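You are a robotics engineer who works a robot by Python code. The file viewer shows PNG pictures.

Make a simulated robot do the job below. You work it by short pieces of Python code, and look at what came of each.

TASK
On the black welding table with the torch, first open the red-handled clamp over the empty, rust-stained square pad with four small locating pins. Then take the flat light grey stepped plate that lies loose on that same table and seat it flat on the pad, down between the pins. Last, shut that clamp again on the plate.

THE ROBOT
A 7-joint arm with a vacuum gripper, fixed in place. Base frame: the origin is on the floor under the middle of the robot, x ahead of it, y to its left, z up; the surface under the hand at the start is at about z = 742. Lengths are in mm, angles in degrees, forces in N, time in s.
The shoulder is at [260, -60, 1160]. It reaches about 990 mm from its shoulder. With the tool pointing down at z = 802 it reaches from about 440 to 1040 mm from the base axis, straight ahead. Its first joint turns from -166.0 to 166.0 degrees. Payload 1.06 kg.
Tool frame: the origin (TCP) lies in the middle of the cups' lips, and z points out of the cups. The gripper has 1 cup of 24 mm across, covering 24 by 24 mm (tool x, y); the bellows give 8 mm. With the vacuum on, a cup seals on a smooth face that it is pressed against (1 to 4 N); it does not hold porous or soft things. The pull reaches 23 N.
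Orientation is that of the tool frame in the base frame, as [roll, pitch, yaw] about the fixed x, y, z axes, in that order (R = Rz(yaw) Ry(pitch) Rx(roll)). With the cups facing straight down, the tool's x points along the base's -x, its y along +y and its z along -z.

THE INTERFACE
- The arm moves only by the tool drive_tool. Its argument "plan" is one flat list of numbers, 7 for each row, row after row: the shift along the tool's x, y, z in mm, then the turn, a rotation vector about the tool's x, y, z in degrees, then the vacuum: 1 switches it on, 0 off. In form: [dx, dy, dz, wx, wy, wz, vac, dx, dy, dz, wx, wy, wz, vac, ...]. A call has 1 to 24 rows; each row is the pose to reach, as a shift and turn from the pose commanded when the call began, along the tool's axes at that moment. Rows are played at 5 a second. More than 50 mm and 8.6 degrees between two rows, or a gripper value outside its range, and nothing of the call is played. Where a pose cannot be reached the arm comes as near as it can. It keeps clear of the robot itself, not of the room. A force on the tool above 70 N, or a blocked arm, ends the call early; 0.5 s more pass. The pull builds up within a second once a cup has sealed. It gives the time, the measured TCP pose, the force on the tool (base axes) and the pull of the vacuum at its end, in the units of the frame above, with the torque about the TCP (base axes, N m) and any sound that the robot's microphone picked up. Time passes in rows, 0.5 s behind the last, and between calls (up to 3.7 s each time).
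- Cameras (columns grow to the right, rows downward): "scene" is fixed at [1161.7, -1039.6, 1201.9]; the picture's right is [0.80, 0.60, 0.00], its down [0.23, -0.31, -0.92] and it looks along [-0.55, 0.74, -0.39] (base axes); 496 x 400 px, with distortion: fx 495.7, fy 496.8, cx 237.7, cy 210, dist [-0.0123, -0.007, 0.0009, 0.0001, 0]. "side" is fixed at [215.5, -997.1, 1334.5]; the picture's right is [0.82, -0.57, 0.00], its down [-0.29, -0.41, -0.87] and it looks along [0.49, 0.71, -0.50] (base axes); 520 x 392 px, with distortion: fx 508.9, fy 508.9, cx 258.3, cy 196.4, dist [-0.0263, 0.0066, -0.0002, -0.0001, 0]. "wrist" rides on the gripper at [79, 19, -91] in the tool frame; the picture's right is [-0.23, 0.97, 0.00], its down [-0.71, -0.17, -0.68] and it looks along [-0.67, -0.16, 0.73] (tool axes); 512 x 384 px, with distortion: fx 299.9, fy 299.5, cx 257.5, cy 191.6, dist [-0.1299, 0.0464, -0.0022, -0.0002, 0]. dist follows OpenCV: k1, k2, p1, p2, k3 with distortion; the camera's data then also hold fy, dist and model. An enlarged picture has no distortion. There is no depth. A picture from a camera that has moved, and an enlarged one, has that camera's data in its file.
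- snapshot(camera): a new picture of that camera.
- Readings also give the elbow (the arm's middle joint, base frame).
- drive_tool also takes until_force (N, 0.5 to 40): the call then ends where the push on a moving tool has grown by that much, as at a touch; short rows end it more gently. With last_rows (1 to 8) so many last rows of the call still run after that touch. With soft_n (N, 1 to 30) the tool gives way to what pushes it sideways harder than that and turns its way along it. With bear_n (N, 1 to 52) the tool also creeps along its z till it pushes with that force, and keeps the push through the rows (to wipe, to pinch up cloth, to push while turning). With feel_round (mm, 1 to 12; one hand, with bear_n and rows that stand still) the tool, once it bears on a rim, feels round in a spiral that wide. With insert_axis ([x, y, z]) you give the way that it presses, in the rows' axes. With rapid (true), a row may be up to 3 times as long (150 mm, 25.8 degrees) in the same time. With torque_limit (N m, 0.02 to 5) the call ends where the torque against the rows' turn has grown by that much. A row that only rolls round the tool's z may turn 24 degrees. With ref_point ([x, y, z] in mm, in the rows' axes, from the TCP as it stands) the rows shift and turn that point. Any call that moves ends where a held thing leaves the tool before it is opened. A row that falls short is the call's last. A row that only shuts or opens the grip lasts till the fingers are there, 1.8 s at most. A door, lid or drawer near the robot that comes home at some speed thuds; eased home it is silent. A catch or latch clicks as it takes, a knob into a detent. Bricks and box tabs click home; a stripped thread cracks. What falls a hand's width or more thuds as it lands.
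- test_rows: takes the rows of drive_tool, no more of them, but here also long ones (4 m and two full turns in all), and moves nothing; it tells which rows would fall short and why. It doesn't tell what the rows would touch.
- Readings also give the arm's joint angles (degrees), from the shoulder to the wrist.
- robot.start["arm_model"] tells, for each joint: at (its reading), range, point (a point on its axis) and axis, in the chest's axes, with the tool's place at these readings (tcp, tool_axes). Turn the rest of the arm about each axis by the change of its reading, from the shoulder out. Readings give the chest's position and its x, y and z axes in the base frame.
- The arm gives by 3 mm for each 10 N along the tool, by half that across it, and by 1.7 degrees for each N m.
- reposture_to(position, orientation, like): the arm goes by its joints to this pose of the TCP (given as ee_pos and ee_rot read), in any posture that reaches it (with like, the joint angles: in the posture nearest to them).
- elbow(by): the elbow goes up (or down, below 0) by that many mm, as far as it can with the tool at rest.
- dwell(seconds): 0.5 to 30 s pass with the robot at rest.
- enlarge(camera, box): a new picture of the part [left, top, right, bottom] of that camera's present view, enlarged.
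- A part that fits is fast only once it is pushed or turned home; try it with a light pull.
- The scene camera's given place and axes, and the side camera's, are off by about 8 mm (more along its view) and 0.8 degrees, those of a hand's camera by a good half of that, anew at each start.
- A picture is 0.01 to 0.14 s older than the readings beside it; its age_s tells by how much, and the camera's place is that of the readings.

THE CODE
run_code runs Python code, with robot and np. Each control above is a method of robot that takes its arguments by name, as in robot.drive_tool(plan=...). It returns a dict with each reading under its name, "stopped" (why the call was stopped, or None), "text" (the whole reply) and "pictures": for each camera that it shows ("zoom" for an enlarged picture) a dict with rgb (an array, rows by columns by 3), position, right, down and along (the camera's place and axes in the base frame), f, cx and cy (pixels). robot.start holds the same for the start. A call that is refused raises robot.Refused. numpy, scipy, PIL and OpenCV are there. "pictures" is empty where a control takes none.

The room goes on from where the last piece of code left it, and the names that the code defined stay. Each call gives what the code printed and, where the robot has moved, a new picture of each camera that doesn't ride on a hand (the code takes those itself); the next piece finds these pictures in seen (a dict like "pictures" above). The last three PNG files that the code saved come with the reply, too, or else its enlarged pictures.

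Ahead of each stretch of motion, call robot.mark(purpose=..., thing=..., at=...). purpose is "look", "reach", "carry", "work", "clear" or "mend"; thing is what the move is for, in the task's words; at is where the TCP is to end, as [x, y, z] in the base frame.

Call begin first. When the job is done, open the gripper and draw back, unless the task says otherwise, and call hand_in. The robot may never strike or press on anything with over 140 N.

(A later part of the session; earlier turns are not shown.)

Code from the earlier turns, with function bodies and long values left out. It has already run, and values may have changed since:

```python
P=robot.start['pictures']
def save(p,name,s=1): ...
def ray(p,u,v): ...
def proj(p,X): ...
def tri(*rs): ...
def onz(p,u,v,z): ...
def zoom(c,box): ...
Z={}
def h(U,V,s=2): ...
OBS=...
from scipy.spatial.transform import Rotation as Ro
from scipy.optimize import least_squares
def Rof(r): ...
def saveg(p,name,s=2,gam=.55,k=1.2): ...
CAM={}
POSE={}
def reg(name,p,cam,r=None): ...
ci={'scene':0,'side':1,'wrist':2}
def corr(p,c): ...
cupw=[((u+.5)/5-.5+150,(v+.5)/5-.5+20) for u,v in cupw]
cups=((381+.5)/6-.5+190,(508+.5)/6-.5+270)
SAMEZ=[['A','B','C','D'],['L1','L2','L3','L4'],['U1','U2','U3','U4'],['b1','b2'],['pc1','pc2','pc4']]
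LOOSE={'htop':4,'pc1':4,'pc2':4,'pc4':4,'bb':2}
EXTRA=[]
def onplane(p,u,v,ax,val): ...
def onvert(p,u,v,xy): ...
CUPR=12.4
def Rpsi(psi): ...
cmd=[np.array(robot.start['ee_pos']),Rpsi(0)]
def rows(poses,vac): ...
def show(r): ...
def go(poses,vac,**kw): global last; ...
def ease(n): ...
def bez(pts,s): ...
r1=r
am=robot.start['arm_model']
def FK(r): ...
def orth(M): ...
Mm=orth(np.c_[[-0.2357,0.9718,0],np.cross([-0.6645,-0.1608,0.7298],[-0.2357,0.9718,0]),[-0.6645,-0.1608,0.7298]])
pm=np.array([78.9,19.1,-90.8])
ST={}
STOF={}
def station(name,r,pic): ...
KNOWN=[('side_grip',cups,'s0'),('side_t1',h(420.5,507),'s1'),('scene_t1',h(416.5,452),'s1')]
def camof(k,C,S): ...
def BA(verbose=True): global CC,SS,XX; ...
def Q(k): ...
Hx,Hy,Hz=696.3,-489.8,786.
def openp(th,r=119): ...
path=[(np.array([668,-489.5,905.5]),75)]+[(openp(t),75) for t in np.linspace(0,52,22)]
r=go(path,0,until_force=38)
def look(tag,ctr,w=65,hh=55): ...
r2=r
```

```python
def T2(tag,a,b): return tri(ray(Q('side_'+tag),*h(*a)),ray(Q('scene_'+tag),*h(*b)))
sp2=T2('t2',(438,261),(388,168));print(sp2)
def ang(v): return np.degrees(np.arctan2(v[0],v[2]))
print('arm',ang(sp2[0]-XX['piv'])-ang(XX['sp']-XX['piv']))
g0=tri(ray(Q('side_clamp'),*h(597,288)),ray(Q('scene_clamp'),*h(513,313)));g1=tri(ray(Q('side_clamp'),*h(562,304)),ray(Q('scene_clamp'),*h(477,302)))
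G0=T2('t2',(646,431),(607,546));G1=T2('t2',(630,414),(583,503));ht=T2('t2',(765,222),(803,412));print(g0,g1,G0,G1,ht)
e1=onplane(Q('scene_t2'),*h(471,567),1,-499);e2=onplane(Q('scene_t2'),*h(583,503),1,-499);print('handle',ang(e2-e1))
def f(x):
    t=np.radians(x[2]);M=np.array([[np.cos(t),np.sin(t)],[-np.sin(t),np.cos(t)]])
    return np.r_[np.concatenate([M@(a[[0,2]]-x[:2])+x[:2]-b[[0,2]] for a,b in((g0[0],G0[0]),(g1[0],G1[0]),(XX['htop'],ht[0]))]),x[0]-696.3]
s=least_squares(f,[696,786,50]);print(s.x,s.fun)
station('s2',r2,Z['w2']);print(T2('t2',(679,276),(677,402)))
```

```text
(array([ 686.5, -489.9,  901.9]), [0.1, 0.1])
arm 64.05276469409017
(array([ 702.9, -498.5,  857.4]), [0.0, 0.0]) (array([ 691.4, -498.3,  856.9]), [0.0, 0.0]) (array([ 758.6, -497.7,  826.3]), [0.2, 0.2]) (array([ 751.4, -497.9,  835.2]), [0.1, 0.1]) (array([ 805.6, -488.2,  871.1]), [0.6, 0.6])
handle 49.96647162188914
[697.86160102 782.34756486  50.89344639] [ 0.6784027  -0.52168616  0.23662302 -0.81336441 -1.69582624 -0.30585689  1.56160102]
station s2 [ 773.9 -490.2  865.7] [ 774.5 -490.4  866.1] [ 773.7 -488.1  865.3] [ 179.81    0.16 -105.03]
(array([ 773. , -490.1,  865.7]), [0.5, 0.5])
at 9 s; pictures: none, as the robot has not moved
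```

```python
Hx,Hz=697.,782.5
print(openp(50.5,121),cmd[0])
path=[(openp(t,121),75) for t in np.linspace(52.5,76,14)]
robot.mark(purpose='work',thing='red-handled clamp: push its handle to the open stop',at=[float(x) for x in path[-1][0]])
r=go(path,0,until_force=6);print(path[-1])
look('t3',[720,-490,850],75,60)
reg('w3',robot.snapshot(camera='wrist')['pictures']['wrist'],'wrist',r);save(Z['w3'],'a.png',2);r3=r
```

```text
[ 773.27794883 -489.8         865.63846132] [ 773.14798788 -489.8         865.56780159]
{'stopped': "stopped in row 9: the force on the tool changed by as much as was asked; the commanded pose now lies on the row's line, as far along as the tool got", 'clock': 11.5, 'ee_pos': [789.8, -489.2, 847.3], 'ee_rot': [179.9, 0.1, -105.0], 'wrist_force': [-2.6, 1.1, 5.5], 'torque': [-0.01, -0.04, -0.03], 'pull': 0.1, 'joint angles': [44.6, 66.4, 19.2, 75.1, -26.3, 42.9, -91.7], 'elbow': [550.9, -327.8, 1289.9], "joints allow a turn about the tool's z of": [310.0, -100.0], 'stopped in row 9': "the force on the tool changed by as much as was asked; the commanded pose now lies on the row's line, as far along as the tool got"}
clock: 11.5
ee_pos: [789.8, -489.2, 847.3]
ee_rot: [179.9, 0.1, -105.0]
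wrist_force: [-2.6, 1.1, 5.5]
torque: [-0.01, -0.04, -0.03]
pull: 0.1
joint angles: [44.6, 66.4, 19.2, 75.1, -26.3, 42.9, -91.7]
elbow: [550.9, -327.8, 1289.9]
joints allow a turn about the tool's z of: [310.0, -100.0]
chest pos
(array([ 800.47040771, -489.8       ,  819.53491518]), 75)
at 12 s; pictures: scene, side, b.png, c.png, a.png
```

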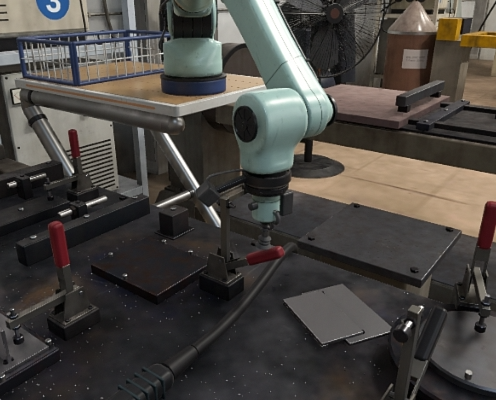

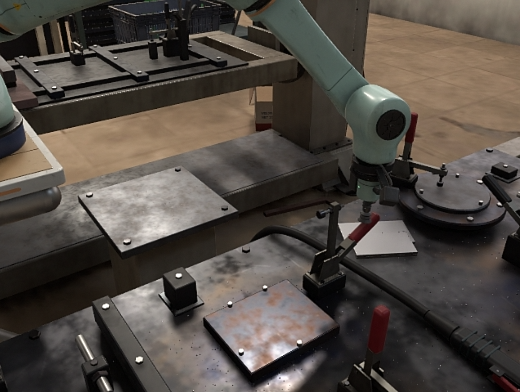

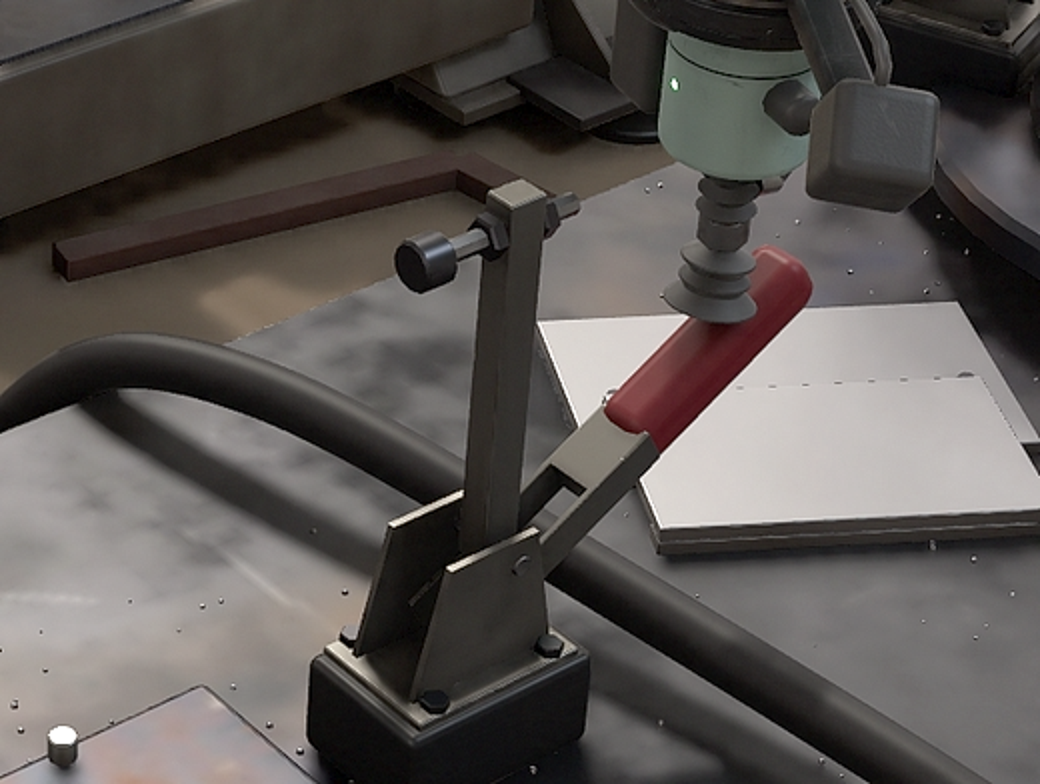

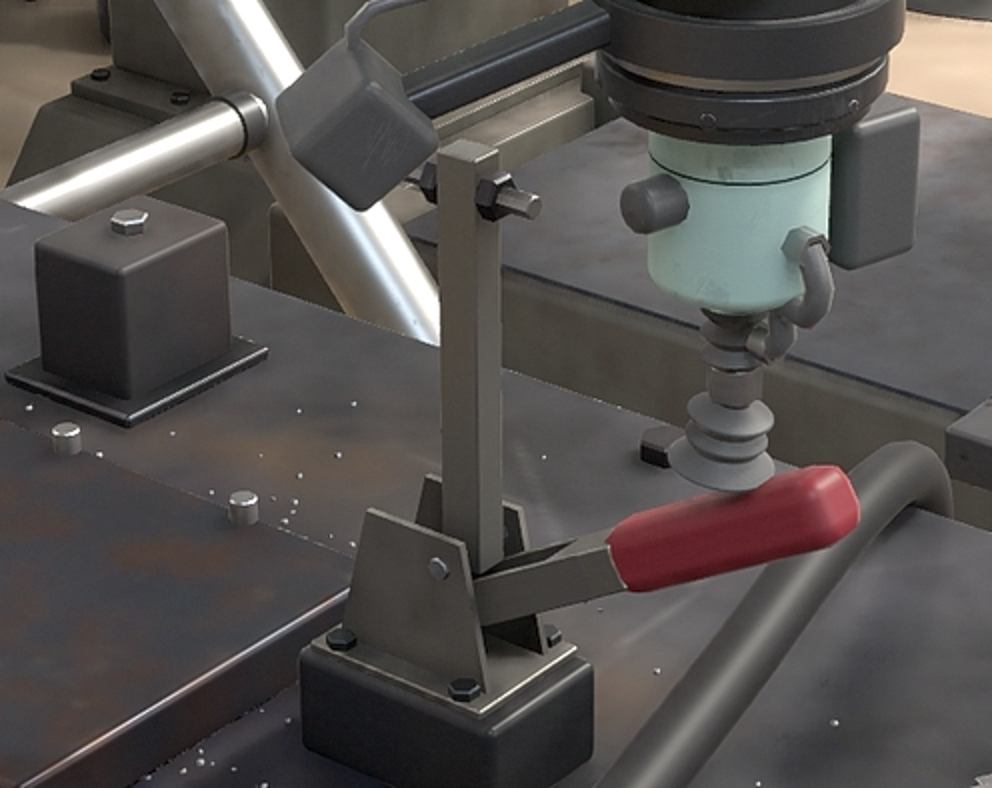

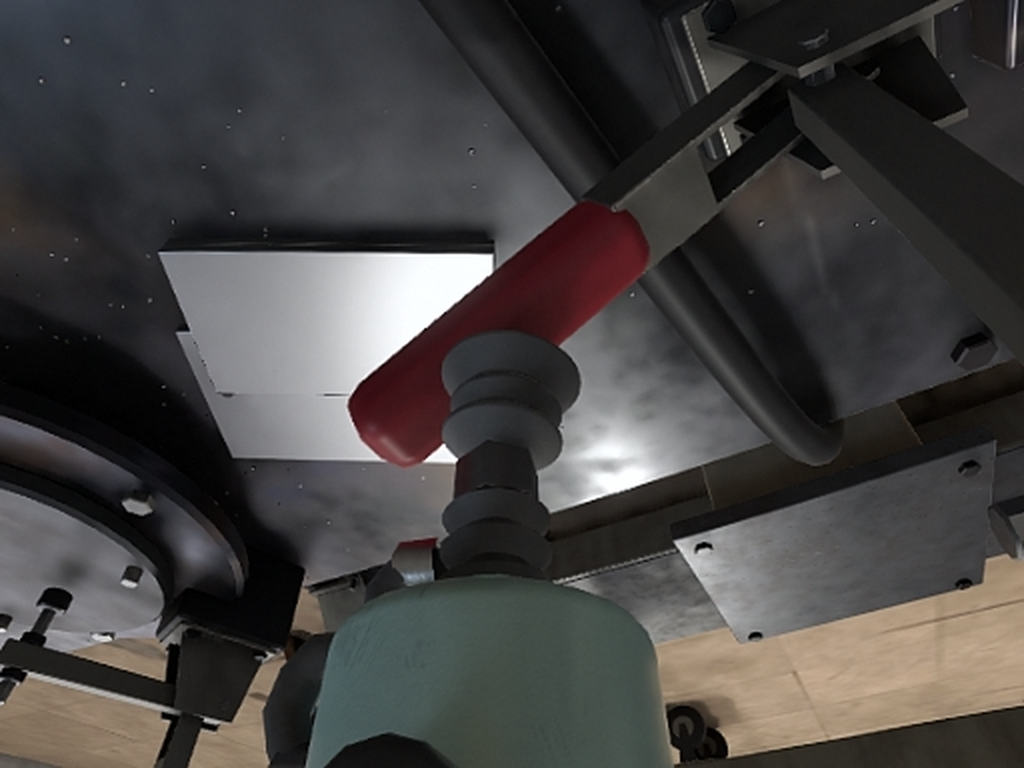

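```python
# plate frame: a along length (L1->L2), b from the lower sheet's outer edge to the upper sheet's; origin mid of outline
PM=dict(L1=(-70,60,5),L2=(70,60,5),L3=(70,-20,5),L4=(-70,-20,5),U1=(-60,10,10),U2=(60,10,10),U3=(60,-60,10),U4=(-60,-60,10))
def Rz(a): return Ro.from_euler('z',a,degrees=True).as_matrix()
s=least_squares(lambda x:np.concatenate([Rz(x[3])@(np.array(v)*[x[4],x[5],1])+x[:3]-XX[k] for k,v in PM.items()]),[880,-440,742,-30,1,1]);print(s.x,np.abs(s.fun).max())
pl=s.x.copy()
grip=Rz(pl[3])@np.array([0,-4.5,10])+pl[:3];print(grip)
print('other red',tri(ray(corr(P['side'],CC[1]),414,116),ray(corr(P['scene'],CC[0]),492,204)),'tip',T2('t3',(790,266),(846,500)))
cmd[1]=Rpsi(75);cmd[0]=np.array([790.3,-489.8,845.6])
tgt=grip+[0,0,14]
ctrl=[cmd[0],cmd[0]+[-12,5,55],[880,-440,900],tgt+[0,0,50],tgt]
path=[(bez(ctrl,s),75+35*min(1,s*1.4)) for s in ease(12)]
print(np.array([np.r_[p,a] for p,a in path]).round(0))
print(robot.test_rows(plan=rows(path,0))['text'])
```

```text
[ 889.19249772 -440.91598764  741.88311039  -30.12893433    0.99172944    0.99491214] 0.38849865599274835
[ 886.93373363 -444.80802886  751.88311039]
other red (array([1059.1, -350.3,  942.3]), [1.5, 1.5]) tip (array([ 817.9, -488.3,  852.8]), [0.6, 0.6])
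[[ 790. -489.  850.   76.]
 [ 790. -487.  860.   79.]
 [ 796. -482.  871.   83.]
 [ 811. -474.  879.   88.]
 [ 830. -465.  878.   93.]
 [ 851. -456.  867.  100.]
 [ 868. -449.  848.  106.]
 [ 879. -446.  824.  110.]
 [ 885. -445.  800.  110.]
 [ 887. -445.  782.  110.]
 [ 887. -445.  770.  110.]
 [ 887. -445.  766.  110.]]
every row is in reach
at 12 s; pictures: scene, side
```

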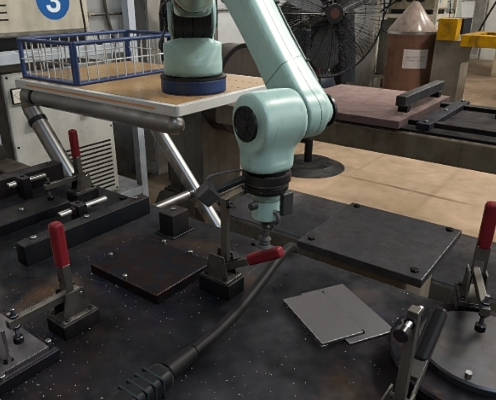

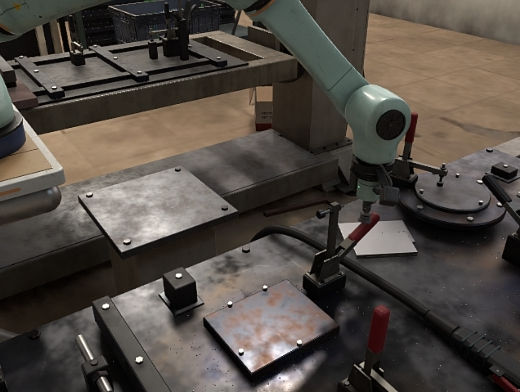

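```python
robot.mark(purpose='reach',thing='flat light grey stepped plate',at=[float(x) for x in grip])
r=go(path,0);r4=r
look('t4',grip,60,45)
reg('w4',robot.snapshot(camera='wrist')['pictures']['wrist'],'wrist',r);save(Z['w4'],'a.png',2)
station('s4',r4,Z['w4']);STOF['w4']='s4';print(cmd[0])
```

```text
{'stopped': None, 'clock': 14.4, 'ee_pos': [886.2, -445.2, 767.4], 'ee_rot': [179.9, 0.1, -70.1], 'wrist_force': [0.3, -0.2, -0.1], 'torque': [0.02, -0.01, 0.0], 'pull': 0.0, 'joint angles': [38.4, 84.1, 29.2, 51.5, -38.0, 52.1, -119.4], 'elbow': [598.1, -304.2, 1167.2], "joints allow a turn about the tool's z of": [320.0, -60.0]}

station s4 [ 886.3 -444.3  767. ] [ 886.2 -444.1  766.3] [ 886.4 -443.4  767.6] [179.9    0.14 -70.06]
[ 886.93373363 -444.80802886  765.88311039]
at 14 s; pictures: scene, side, b.png, c.png, a.png
```

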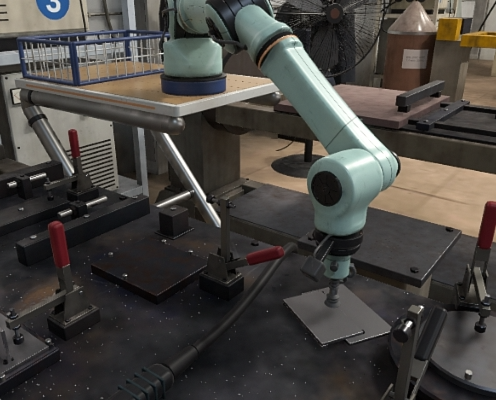

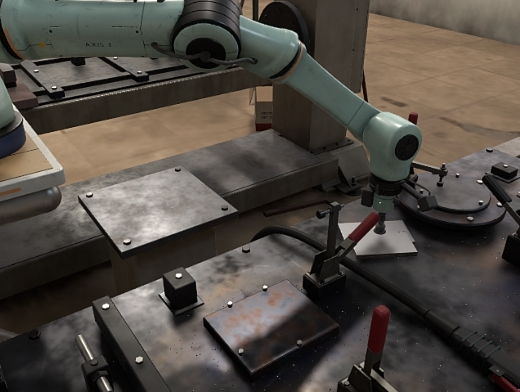

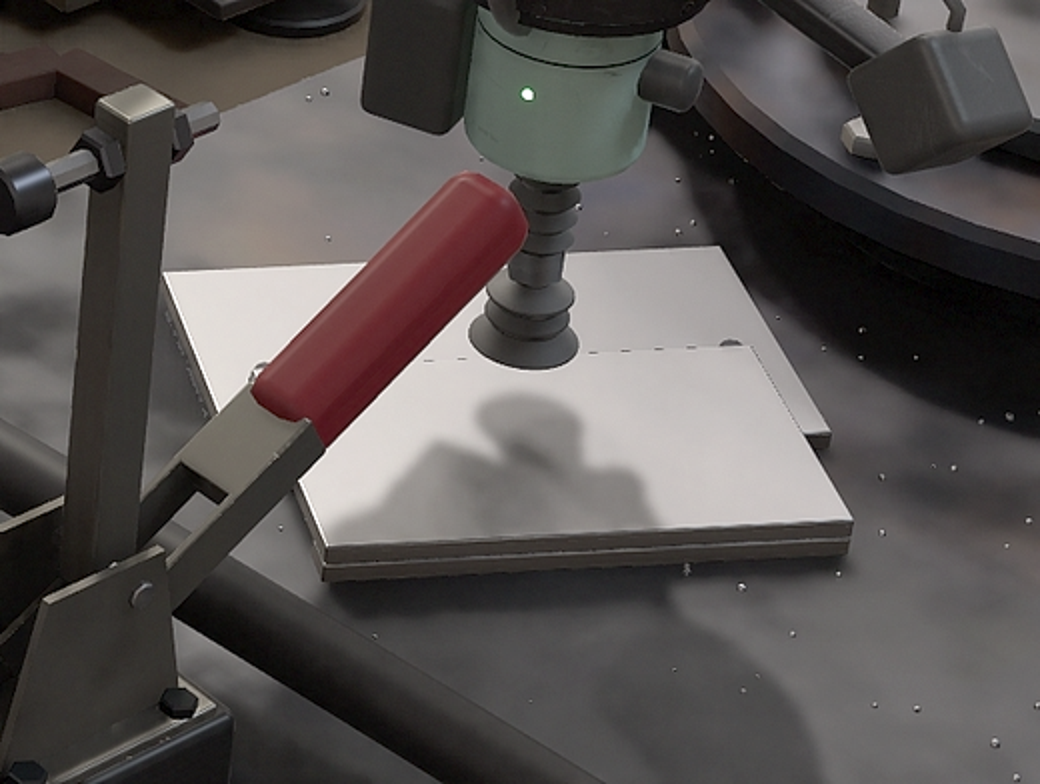

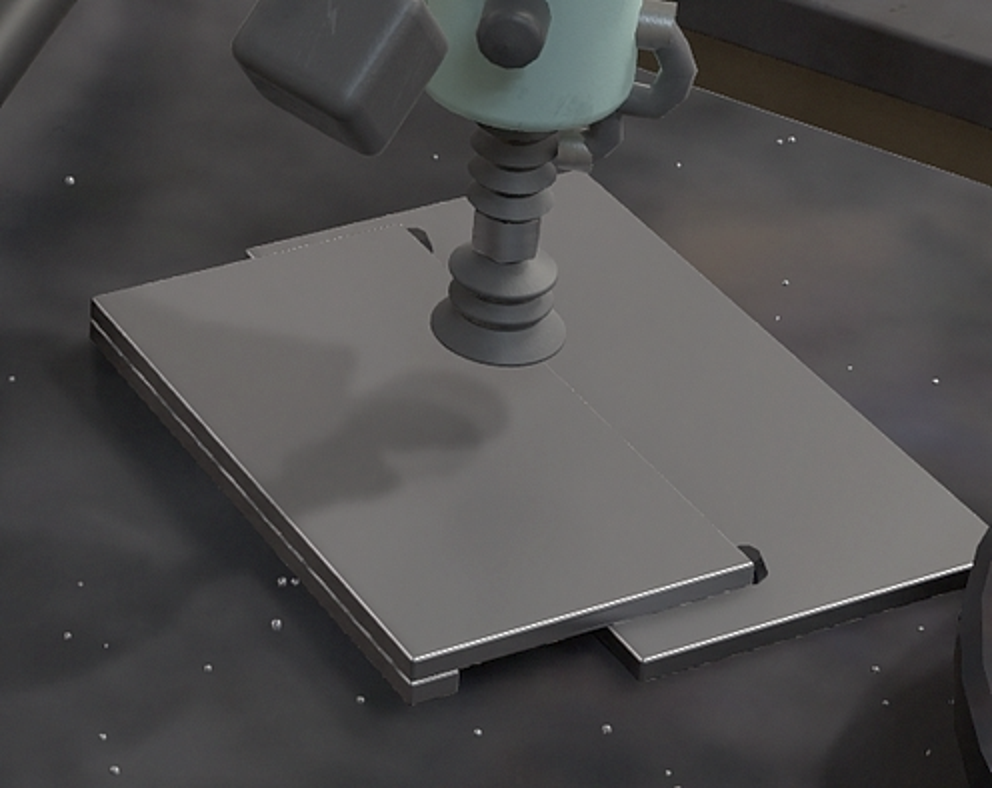

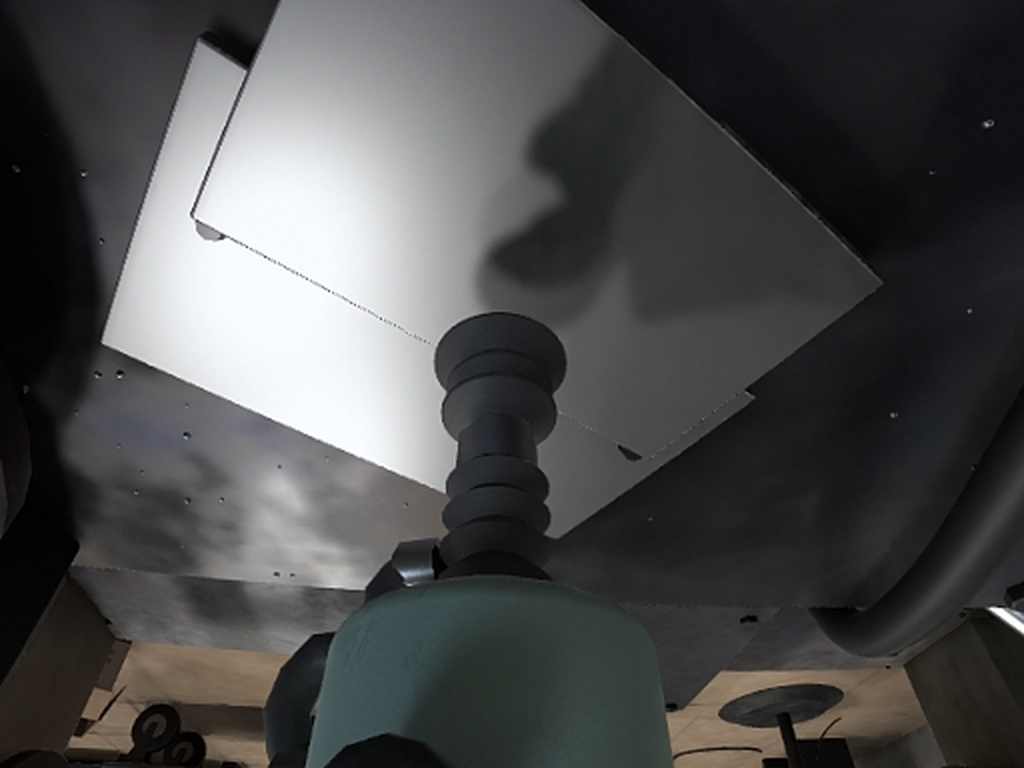

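```python
print(T2('t4',(524,340),(498,328)))
KNOWN+=[('side_t4',h(524,340),'s4'),('scene_t4',h(498,328),'s4')]
for k,o in dict(L3=('w4',199,37),L2=('w4',102,343),U2=('w4',194,217),U4=('w4',882,283),L4=('w4',755,397),U1=('w4',647,460)).items(): OBS[k].append(o)
BA()
s=least_squares(lambda x:np.concatenate([Rz(x[3])@(np.array(v)*[x[4],x[5],1])+x[:3]-XX[k] for k,v in PM.items()]),[880,-440,742,-30,1,1]);print(s.x,np.abs(s.fun).max());pl=s.x.copy()
print('cup in plate',Rz(-pl[3])@(SS['s4'][0]-pl[:3]))
for k in PM: print(k,(Rz(-pl[3])@(XX[k]-pl[:3])).round(1))
```

```text
(array([ 885.2, -445.3,  767.2]), [0.1, 0.1])
cost 31.142520173548945 236 108
[[-0.35  3.12 -1.85 -0.45 -0.64 -0.16]
 [-1.9   1.   -3.29 -0.14 -0.28 -0.03]
 [ 2.52  0.93  8.33  0.01  0.15 -0.02]]
s0 [ 452.5 -379.9 1107.9] [-179.98   -0.02 -179.91]
s1 [ 660.3 -488.6  906.2] [ 179.74    0.17 -105.06]
s2 [ 773.9 -490.2  865.7] [ 179.81    0.16 -105.03]
s4 [ 885.9 -444.6  766.9] [179.93   0.15 -70.08]
A [ 529.8 -454.1  769.1] [0.5 0.6 0.5] 0.8
B [ 599.8 -454.2  769. ] [0.4 0.5 0.5] 1.2
C [ 489.5 -549.8  769. ] [0.6 0.7 0.5] 0.8
D [ 569.7 -585.1  769. ] [0.6 0.6 0.5] 0.4
sp [ 614.8 -489.6  825.8] [0.4 0.5 0.5] 0.2
bb [ 479.6 -374.7  796.8] [0.6 0.7 0.8] 0.5
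tb [ 649.4 -319.7  749.1] [0.5 0.6 0.6] 1.3
L1 [ 859.3 -354.   746.8] [0.6 0.6 0.6] 0.3
L2 [ 980.2 -423.2  746.8] [0.7 0.7 0.6] 0.8
L3 [ 940.1 -492.3  746.8] [0.6 0.6 0.6] 0.7
L4 [ 819.6 -422.6  746.8] [0.5 0.5 0.5] 0.8
U1 [ 843.4 -402.   751.7] [0.5 0.5 0.5] 2.0
U2 [ 946.  -461.8  751.8] [0.6 0.6 0.5] 1.2
U3 [ 911.5 -521.8  751.7] [0.6 0.6 0.5] 1.1
U4 [ 808.3 -462.3  751.6] [0.5 0.5 0.5] 0.9
piv [ 711.9 -503.4  806.3] [0.5 0.5 0.5] 0.1
htop [ 696.5 -489.3  920.5] [1.  1.  0.9] 0.3
b1 [ 681.6 -506.2  778.3] [0.4 0.5 0.5] 1.0
b2 [ 721.8 -506.3  778.3] [0.5 0.5 0.5] 0.5
pc1 [ 482.6 -588.2  761.2] [0.9 1.  0.8] 0.6
pc2 [ 648.4 -587.4  761.2] [1.  1.  0.8] 0.2
pc4 [ 481.9 -451.2  761.2] [0.9 1.  0.8] 0.5
[ 0.4 -0.2 -0.4 -0.9 -0.2 -0.4  0.1 -0.6  0.6 -0.8  0.2  0.3 -0.2 -0.2 -0.2 -0.2  0.1  0.4  0.4  0.3  0.4  0.8  1.6  1.4  1.9  0.2 -0.  -0.1 -0.1
  0.  -0.   0.2 -0.2 -0.3  0.7  0.1 -0.4  0.  -0.  -0.   0.   0.  -0.1  0.6 -0.2 -0.9 -1.3 -0.3 -0.4  0.2 -0.3 -0.3 -0.6 -0.1  0.8  0.3  1.4  0.
  0.5 -0.1  0.4 -0.1  0.2 -0.6  0.7  0.8  0.2  0.6  0.   0.9  0.7 -0.5  0.   0.  -0.   0.   0.  -0.  -0.5 -0.5 -0.2  0.2 -0.2 -0.2]
[ 889.80593988 -440.35627617  741.72873001  -30.03007018    0.9930575     0.99551354] 0.3457511657870782
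cup in plate [-1.20098483 -5.6363972  25.163243  ]
L1 [-69.6  59.5   5. ]
L2 [69.7 60.1  5. ]
L3 [ 69.6 -19.8   5.1]
L4 [-69.7 -19.8   5. ]
U1 [-59.3  10.    9.9]
U2 [59.4  9.6 10. ]
U3 [ 59.5 -59.7  10. ]
U4 [-59.6 -59.7   9.9]
at 14 s; pictures: none, as the robot has not moved
```

```python
cmd[0]=SS['s4'][0].copy()
grip=Rz(pl[3])@np.array([0,-4.8,10])+pl[:3]
end=grip+[0,0,-3.5]
robot.mark(purpose='reach',thing='flat light grey stepped plate',at=[float(x) for x in end])
path=[(grip+[0,0,z],110) for z in (11,5.5,1,-2,-3.5,-3.5,-3.5,-3.5)]
r=go(path,[0,0,0,0,1,1,1,1]);r5=r
reg('w5',robot.snapshot(camera='wrist')['pictures']['wrist'],'wrist',r);save(Z['w5'],'a.png',2)
station('s5',r5,Z['w5']);STOF['w5']='s5';print(cmd[0])
```

```text
{'stopped': None, 'clock': 16.1, 'ee_pos': [887.3, -444.9, 749.6], 'ee_rot': [179.8, 0.2, -70.1], 'wrist_force': [-0.6, -1.0, 2.7], 'mean force': [1.25, -1.37, 1.73], 'torque': [0.0, 0.02, -0.02], 'pull': 23.1, 'joint angles': [37.8, 86.9, 29.6, 48.2, -38.5, 52.6, -120.0], 'elbow': [600.7, -299.3, 1146.9], "joints allow a turn about the tool's z of": [310.0, -60.0]}

station s5 [ 886.7 -444.1  749.9] [ 886.3 -443.8  749.4] [ 886.4 -443.3  751.3] [179.81   0.24 -70.11]
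[ 887.40375856 -444.51193796  748.22873001]
at 16 s; pictures: scene, side, a.png
```

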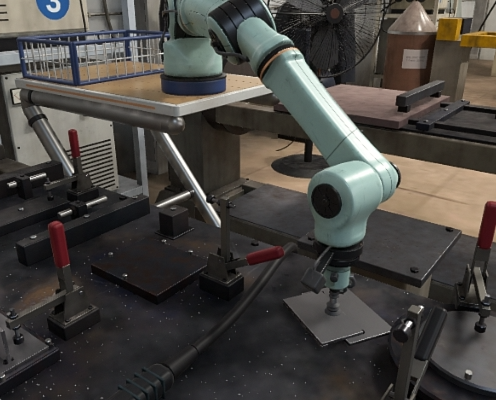

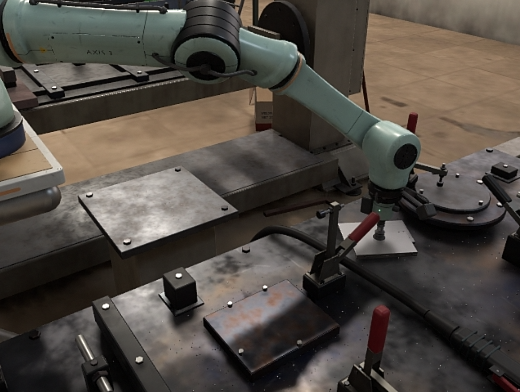

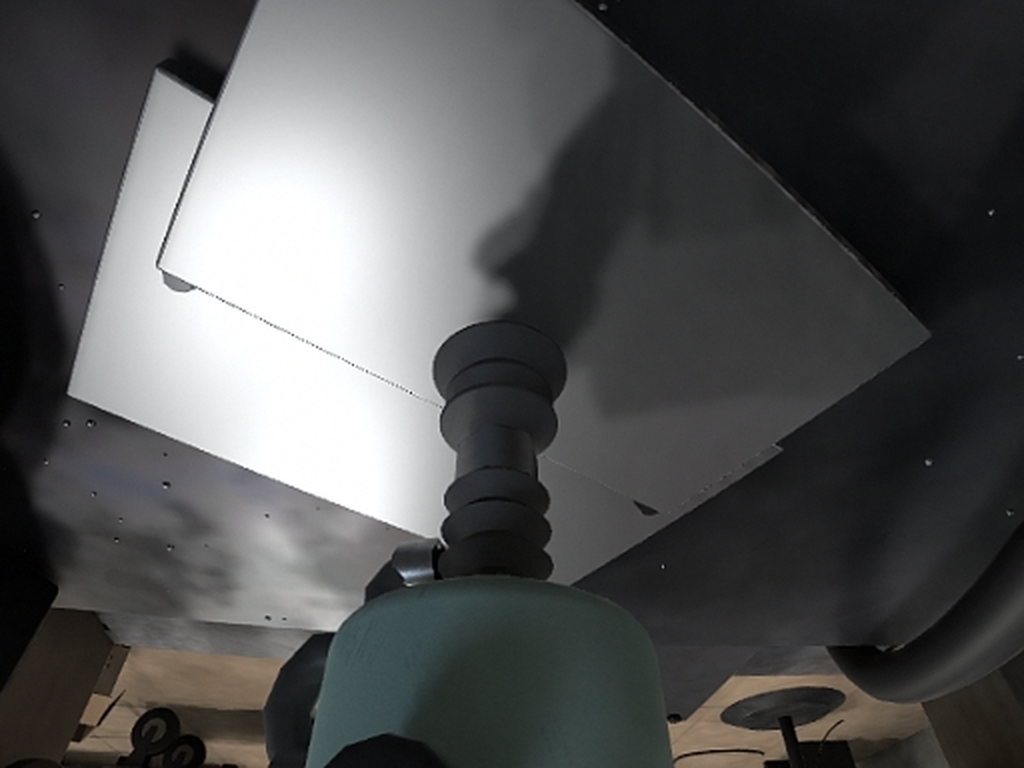

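```python
place=np.array([565.,-514.8,771.8])
robot.mark(purpose='carry',thing='stepped plate to the pad between the pins',at=[float(x) for x in place])
up=grip+[-6,16,42]
path=[(bez([cmd[0],cmd[0]+[0,0,30],up],s),110) for s in ease(6)]
r=go(path,1);r6=r
look('t6',up,60,45)
reg('w6',robot.snapshot(camera='wrist')['pictures']['wrist'],'wrist',r);save(Z['w6'],'a.png',2)
station('s6',r6,Z['w6']);STOF['w6']='s6';print(cmd[0])
```

```text
{'stopped': None, 'clock': 17.6, 'ee_pos': [882.5, -427.7, 793.4], 'ee_rot': [179.8, 0.2, -70.1], 'wrist_force': [0.6, 0.3, -7.6], 'torque': [0.01, 0.03, 0.04], 'pull': 22.9, 'joint angles': [38.4, 78.8, 27.7, 59.3, -36.7, 49.8, -116.6], 'elbow': [594.5, -303.5, 1206.7], "joints allow a turn about the tool's z of": [320.0, -70.0]}

station s6 [ 882.2 -427.7  793.7] [ 882.7 -427.8  793.1] [ 880.9 -427.5  795.2] [179.84   0.21 -70.14]
[ 881.40375856 -428.51193796  793.72873001]
at 18 s; pictures: scene, side, b.png, c.png, a.png
```

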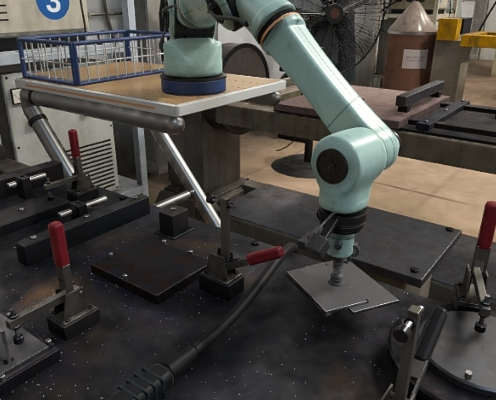

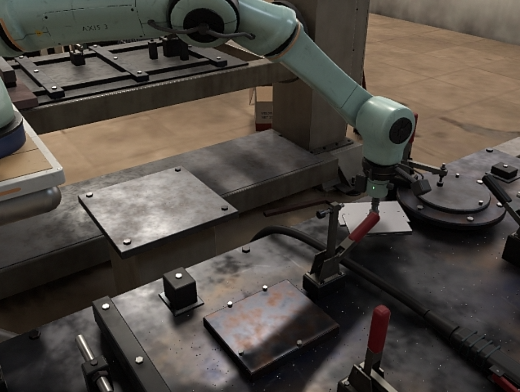

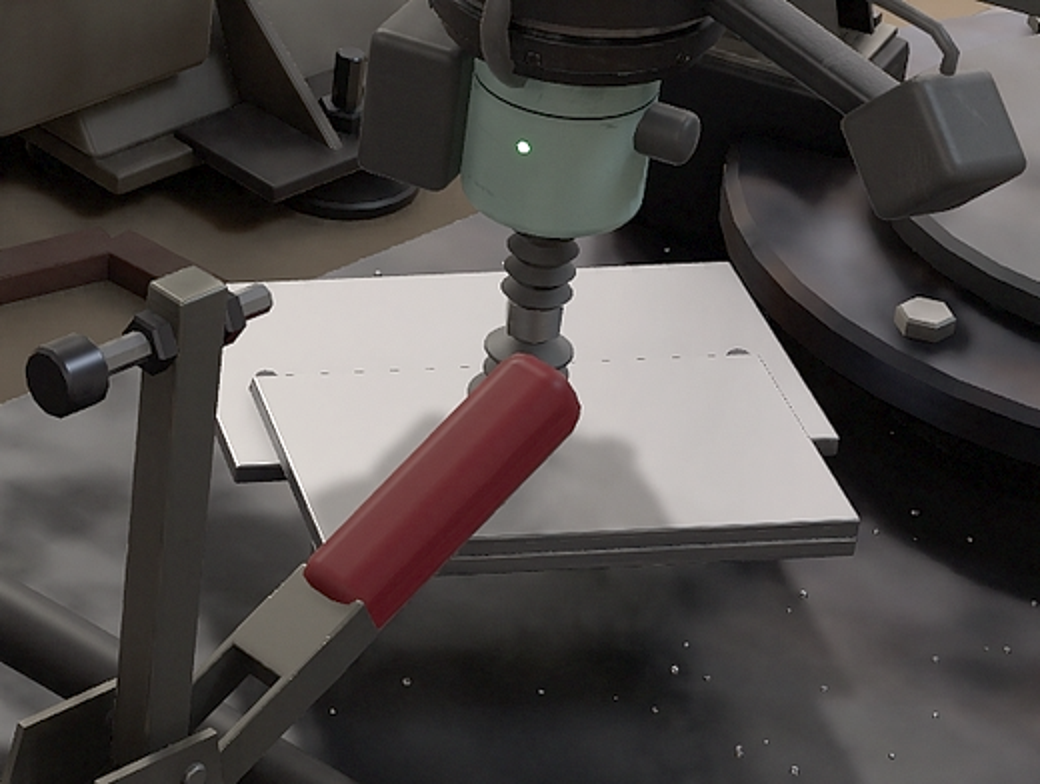

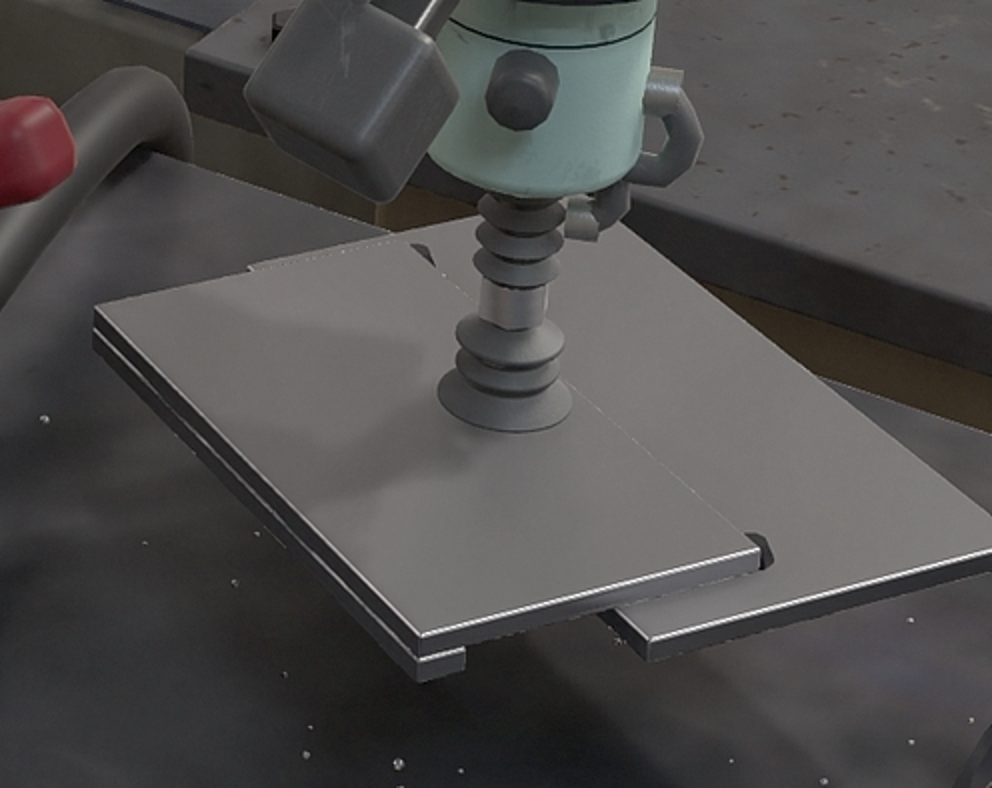

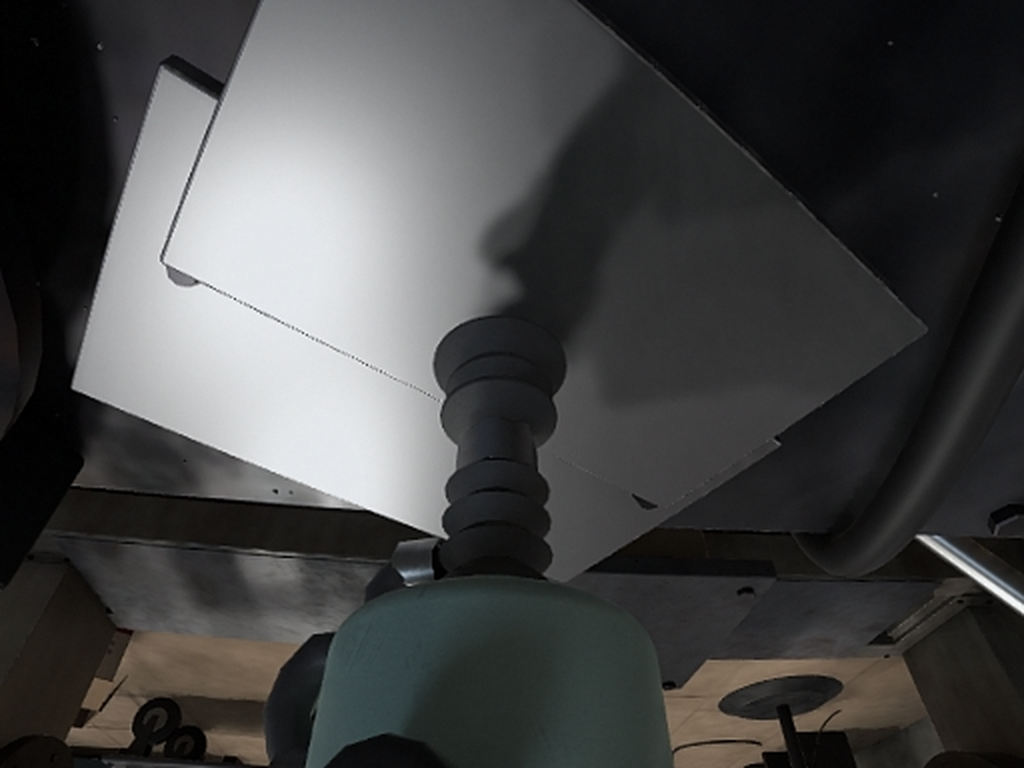

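```python
def seg(a,b,r,n=20): return [(np.array(a)+(np.array(b)-np.array(a))*t,r) for t in np.linspace(0,1,n)]
OB={'handle':seg([697,-489.5,783],[814,-489,850],13),'arm':seg([712,-489.5,800],[712,-489.5,912],9)+seg([680,-489.5,903],[731,-489.5,903],8),
    'base':seg([685,-489.5,765],[718,-489.5,765],33)+seg([692,-489.5,800],[712,-489.5,800],20),
    'block':[(np.array([480+a,-375+b,z]),4) for a in(-22,0,22) for b in(-22,0,22) for z in(760,780,794)]}
def clear(p,psi,plate=True):
    out={}
    for k,ob in OB.items():
        c=np.array([o for o,_ in ob]);rr=np.array([q for _,q in ob])
        L=(c-p)@Rz(psi-140)-[0,4.8,-5];dp=(np.linalg.norm(np.maximum(np.abs(L)-[70,60,5],0),axis=1)-rr).min()
        T=(c-p)@Rpsi(psi)
        dc=min((np.linalg.norm(T-o,axis=1)-rr-q).min() for o,q in [(np.array([88,21,-100]),27)]+seg([80,20,-105],[35,8,-120],10,5)+[(np.array([-33,0,-72]),26),(np.array([0,0,-112]),44),(np.array([0,0,-70]),30),(np.array([0,0,-195]),75)])
        out[k]=(int(dp) if plate else None,int(dc))
    return out
def trap(n,a):
    v=np.minimum(1,np.minimum(np.arange(n)+.5,n-.5-np.arange(n))/a);return np.cumsum(v)/v.sum()
def arc(ctrl,ss):
    pts=np.array([bez(ctrl,s) for s in np.linspace(0,1,400)]);L=np.r_[0,np.cumsum(np.linalg.norm(np.diff(pts,axis=0),axis=1))]
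    return np.array([np.interp(np.array(ss)*L[-1],L,pts[:,i]) for i in range(3)]).T
hover=place+[0,0,20]
ctrl=[cmd[0],[850,-320,850],[660,-300,860],[565,-385,860],[565,-505,850],hover]
ps=arc(ctrl,trap(24,6));ya=110-150*trap(24,4)
path=list(zip(ps,ya))
for p,a in path: print(p.round(0),round(a),clear(p,a))
print(robot.test_rows(plan=rows(path,1))['text'])
```

```text
[ 881. -427.  795.] 109 {'handle': (48, 49), 'arm': (86, 101), 'base': (59, 138), 'block': (289, 345)}
[ 879. -421.  798.] 106 {'handle': (50, 47), 'arm': (90, 102), 'base': (64, 139), 'block': (285, 345)}
[ 875. -412.  802.] 102 {'handle': (51, 39), 'arm': (98, 105), 'base': (73, 142), 'block': (280, 344)}
[ 867. -400.  809.] 95 {'handle': (48, 31), 'arm': (108, 88), 'base': (85, 131), 'block': (273, 338)}
[ 855. -386.  816.] 88 {'handle': (39, 29), 'arm': (112, 66), 'base': (90, 119), 'block': (263, 327)}
[ 838. -372.  824.] 80 {'handle': (27, 42), 'arm': (103, 46), 'base': (84, 109), 'block': (250, 300)}
[ 815. -360.  831.] 72 {'handle': (30, 66), 'arm': (81, 35), 'base': (69, 105), 'block': (236, 271)}
[ 791. -352.  837.] 65 {'handle': (43, 92), 'arm': (61, 38), 'base': (56, 107), 'block': (222, 243)}
[ 766. -347.  842.] 58 {'handle': (58, 117), 'arm': (57, 49), 'base': (53, 115), 'block': (206, 217)}
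[ 740. -346.  846.] 50 {'handle': (59, 128), 'arm': (64, 64), 'base': (61, 126), 'block': (183, 193)}
[ 714. -349.  849.] 42 {'handle': (50, 135), 'arm': (60, 81), 'base': (59, 134), 'block': (151, 173)}
[ 688. -355.  851.] 35 {'handle': (46, 140), 'arm': (44, 92), 'base': (47, 131), 'block': (120, 156)}
[ 664. -365.  852.] 28 {'handle': (49, 142), 'arm': (29, 88), 'base': (35, 127), 'block': (93, 144)}
[ 641. -378.  853.] 20 {'handle': (58, 143), 'arm': (43, 81), 'base': (35, 123), 'block': (71, 135)}
[ 620. -394.  852.] 12 {'handle': (66, 137), 'arm': (57, 74), 'base': (45, 119), 'block': (56, 129)}
[ 602. -413.  849.] 5 {'handle': (66, 131), 'arm': (57, 58), 'base': (45, 109), 'block': (48, 124)}
[ 588. -435.  845.] -2 {'handle': (55, 124), 'arm': (45, 47), 'base': (34, 101), 'block': (45, 119)}
[ 577. -458.  839.] -10 {'handle': (41, 118), 'arm': (34, 41), 'base': (17, 94), 'block': (45, 115)}
[ 570. -479.  830.] -18 {'handle': (44, 113), 'arm': (48, 44), 'base': (23, 90), 'block': (49, 110)}
[ 567. -496.  820.] -25 {'handle': (50, 110), 'arm': (63, 52), 'base': (31, 88), 'block': (55, 102)}
[ 565. -507.  810.] -32 {'handle': (51, 108), 'arm': (68, 61), 'base': (28, 86), 'block': (58, 93)}
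[ 565. -512.  800.] -36 {'handle': (50, 105), 'arm': (69, 65), 'base': (24, 84), 'block': (60, 84)}
[ 565. -514.  794.] -39 {'handle': (49, 103), 'arm': (68, 62), 'base': (20, 83), 'block': (59, 79)}
[ 565. -515.  792.] -40 {'handle': (49, 102), 'arm': (68, 61), 'base': (19, 82), 'block': (58, 77)}
every row is in reach
at 18 s; pictures: scene, side
```

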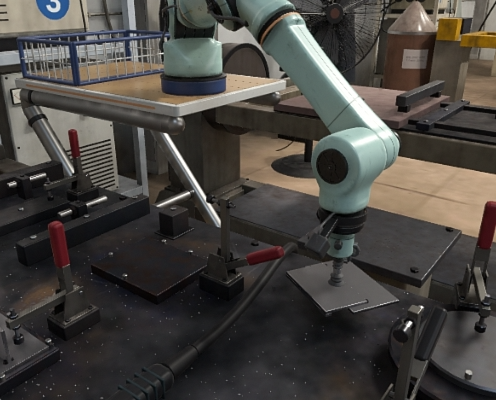

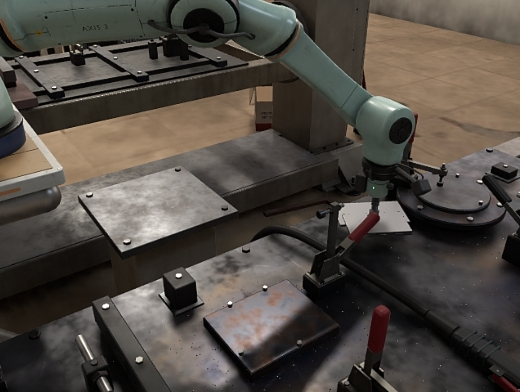

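```python
hover=place+[0,0,17]
ctrl=[cmd[0],[850,-320,850],[660,-300,860],[560,-385,862],[563,-505,852],hover]
path=list(zip(arc(ctrl,trap(24,6)),ya))
robot.mark(purpose='carry',thing='stepped plate to the pad between the pins',at=[float(x) for x in place])
r=go(path,1);r7=r
look('t7',place,72,52)
reg('w7',robot.snapshot(camera='wrist')['pictures']['wrist'],'wrist',r);save(Z['w7'],'a.png',2)
station('s7',r7,Z['w7']);STOF['w7']='s7';print(cmd[0])
```

```text
{'stopped': None, 'clock': 22.8, 'ee_pos': [564.8, -515.5, 786.9], 'ee_rot': [179.9, -0.2, 140.2], 'wrist_force': [0.4, 0.3, -8.2], 'torque': [0.01, 0.03, -0.02], 'pull': 22.6, 'joint angles': [44.5, 63.0, -6.4, 95.7, 15.4, 22.2, -21.9], 'elbow': [533.1, -334.7, 1314.0], "joints allow a turn about the tool's z of": [230.0, -220.0]}

station s7 [ 564.9 -514.4  788.1] [ 565.6 -514.   788.2] [ 563.9 -513.3  790.1] [179.94  -0.09 140.18]
[ 565.  -514.8  788.8]
at 23 s; pictures: scene, side, b.png, c.png, a.png
```

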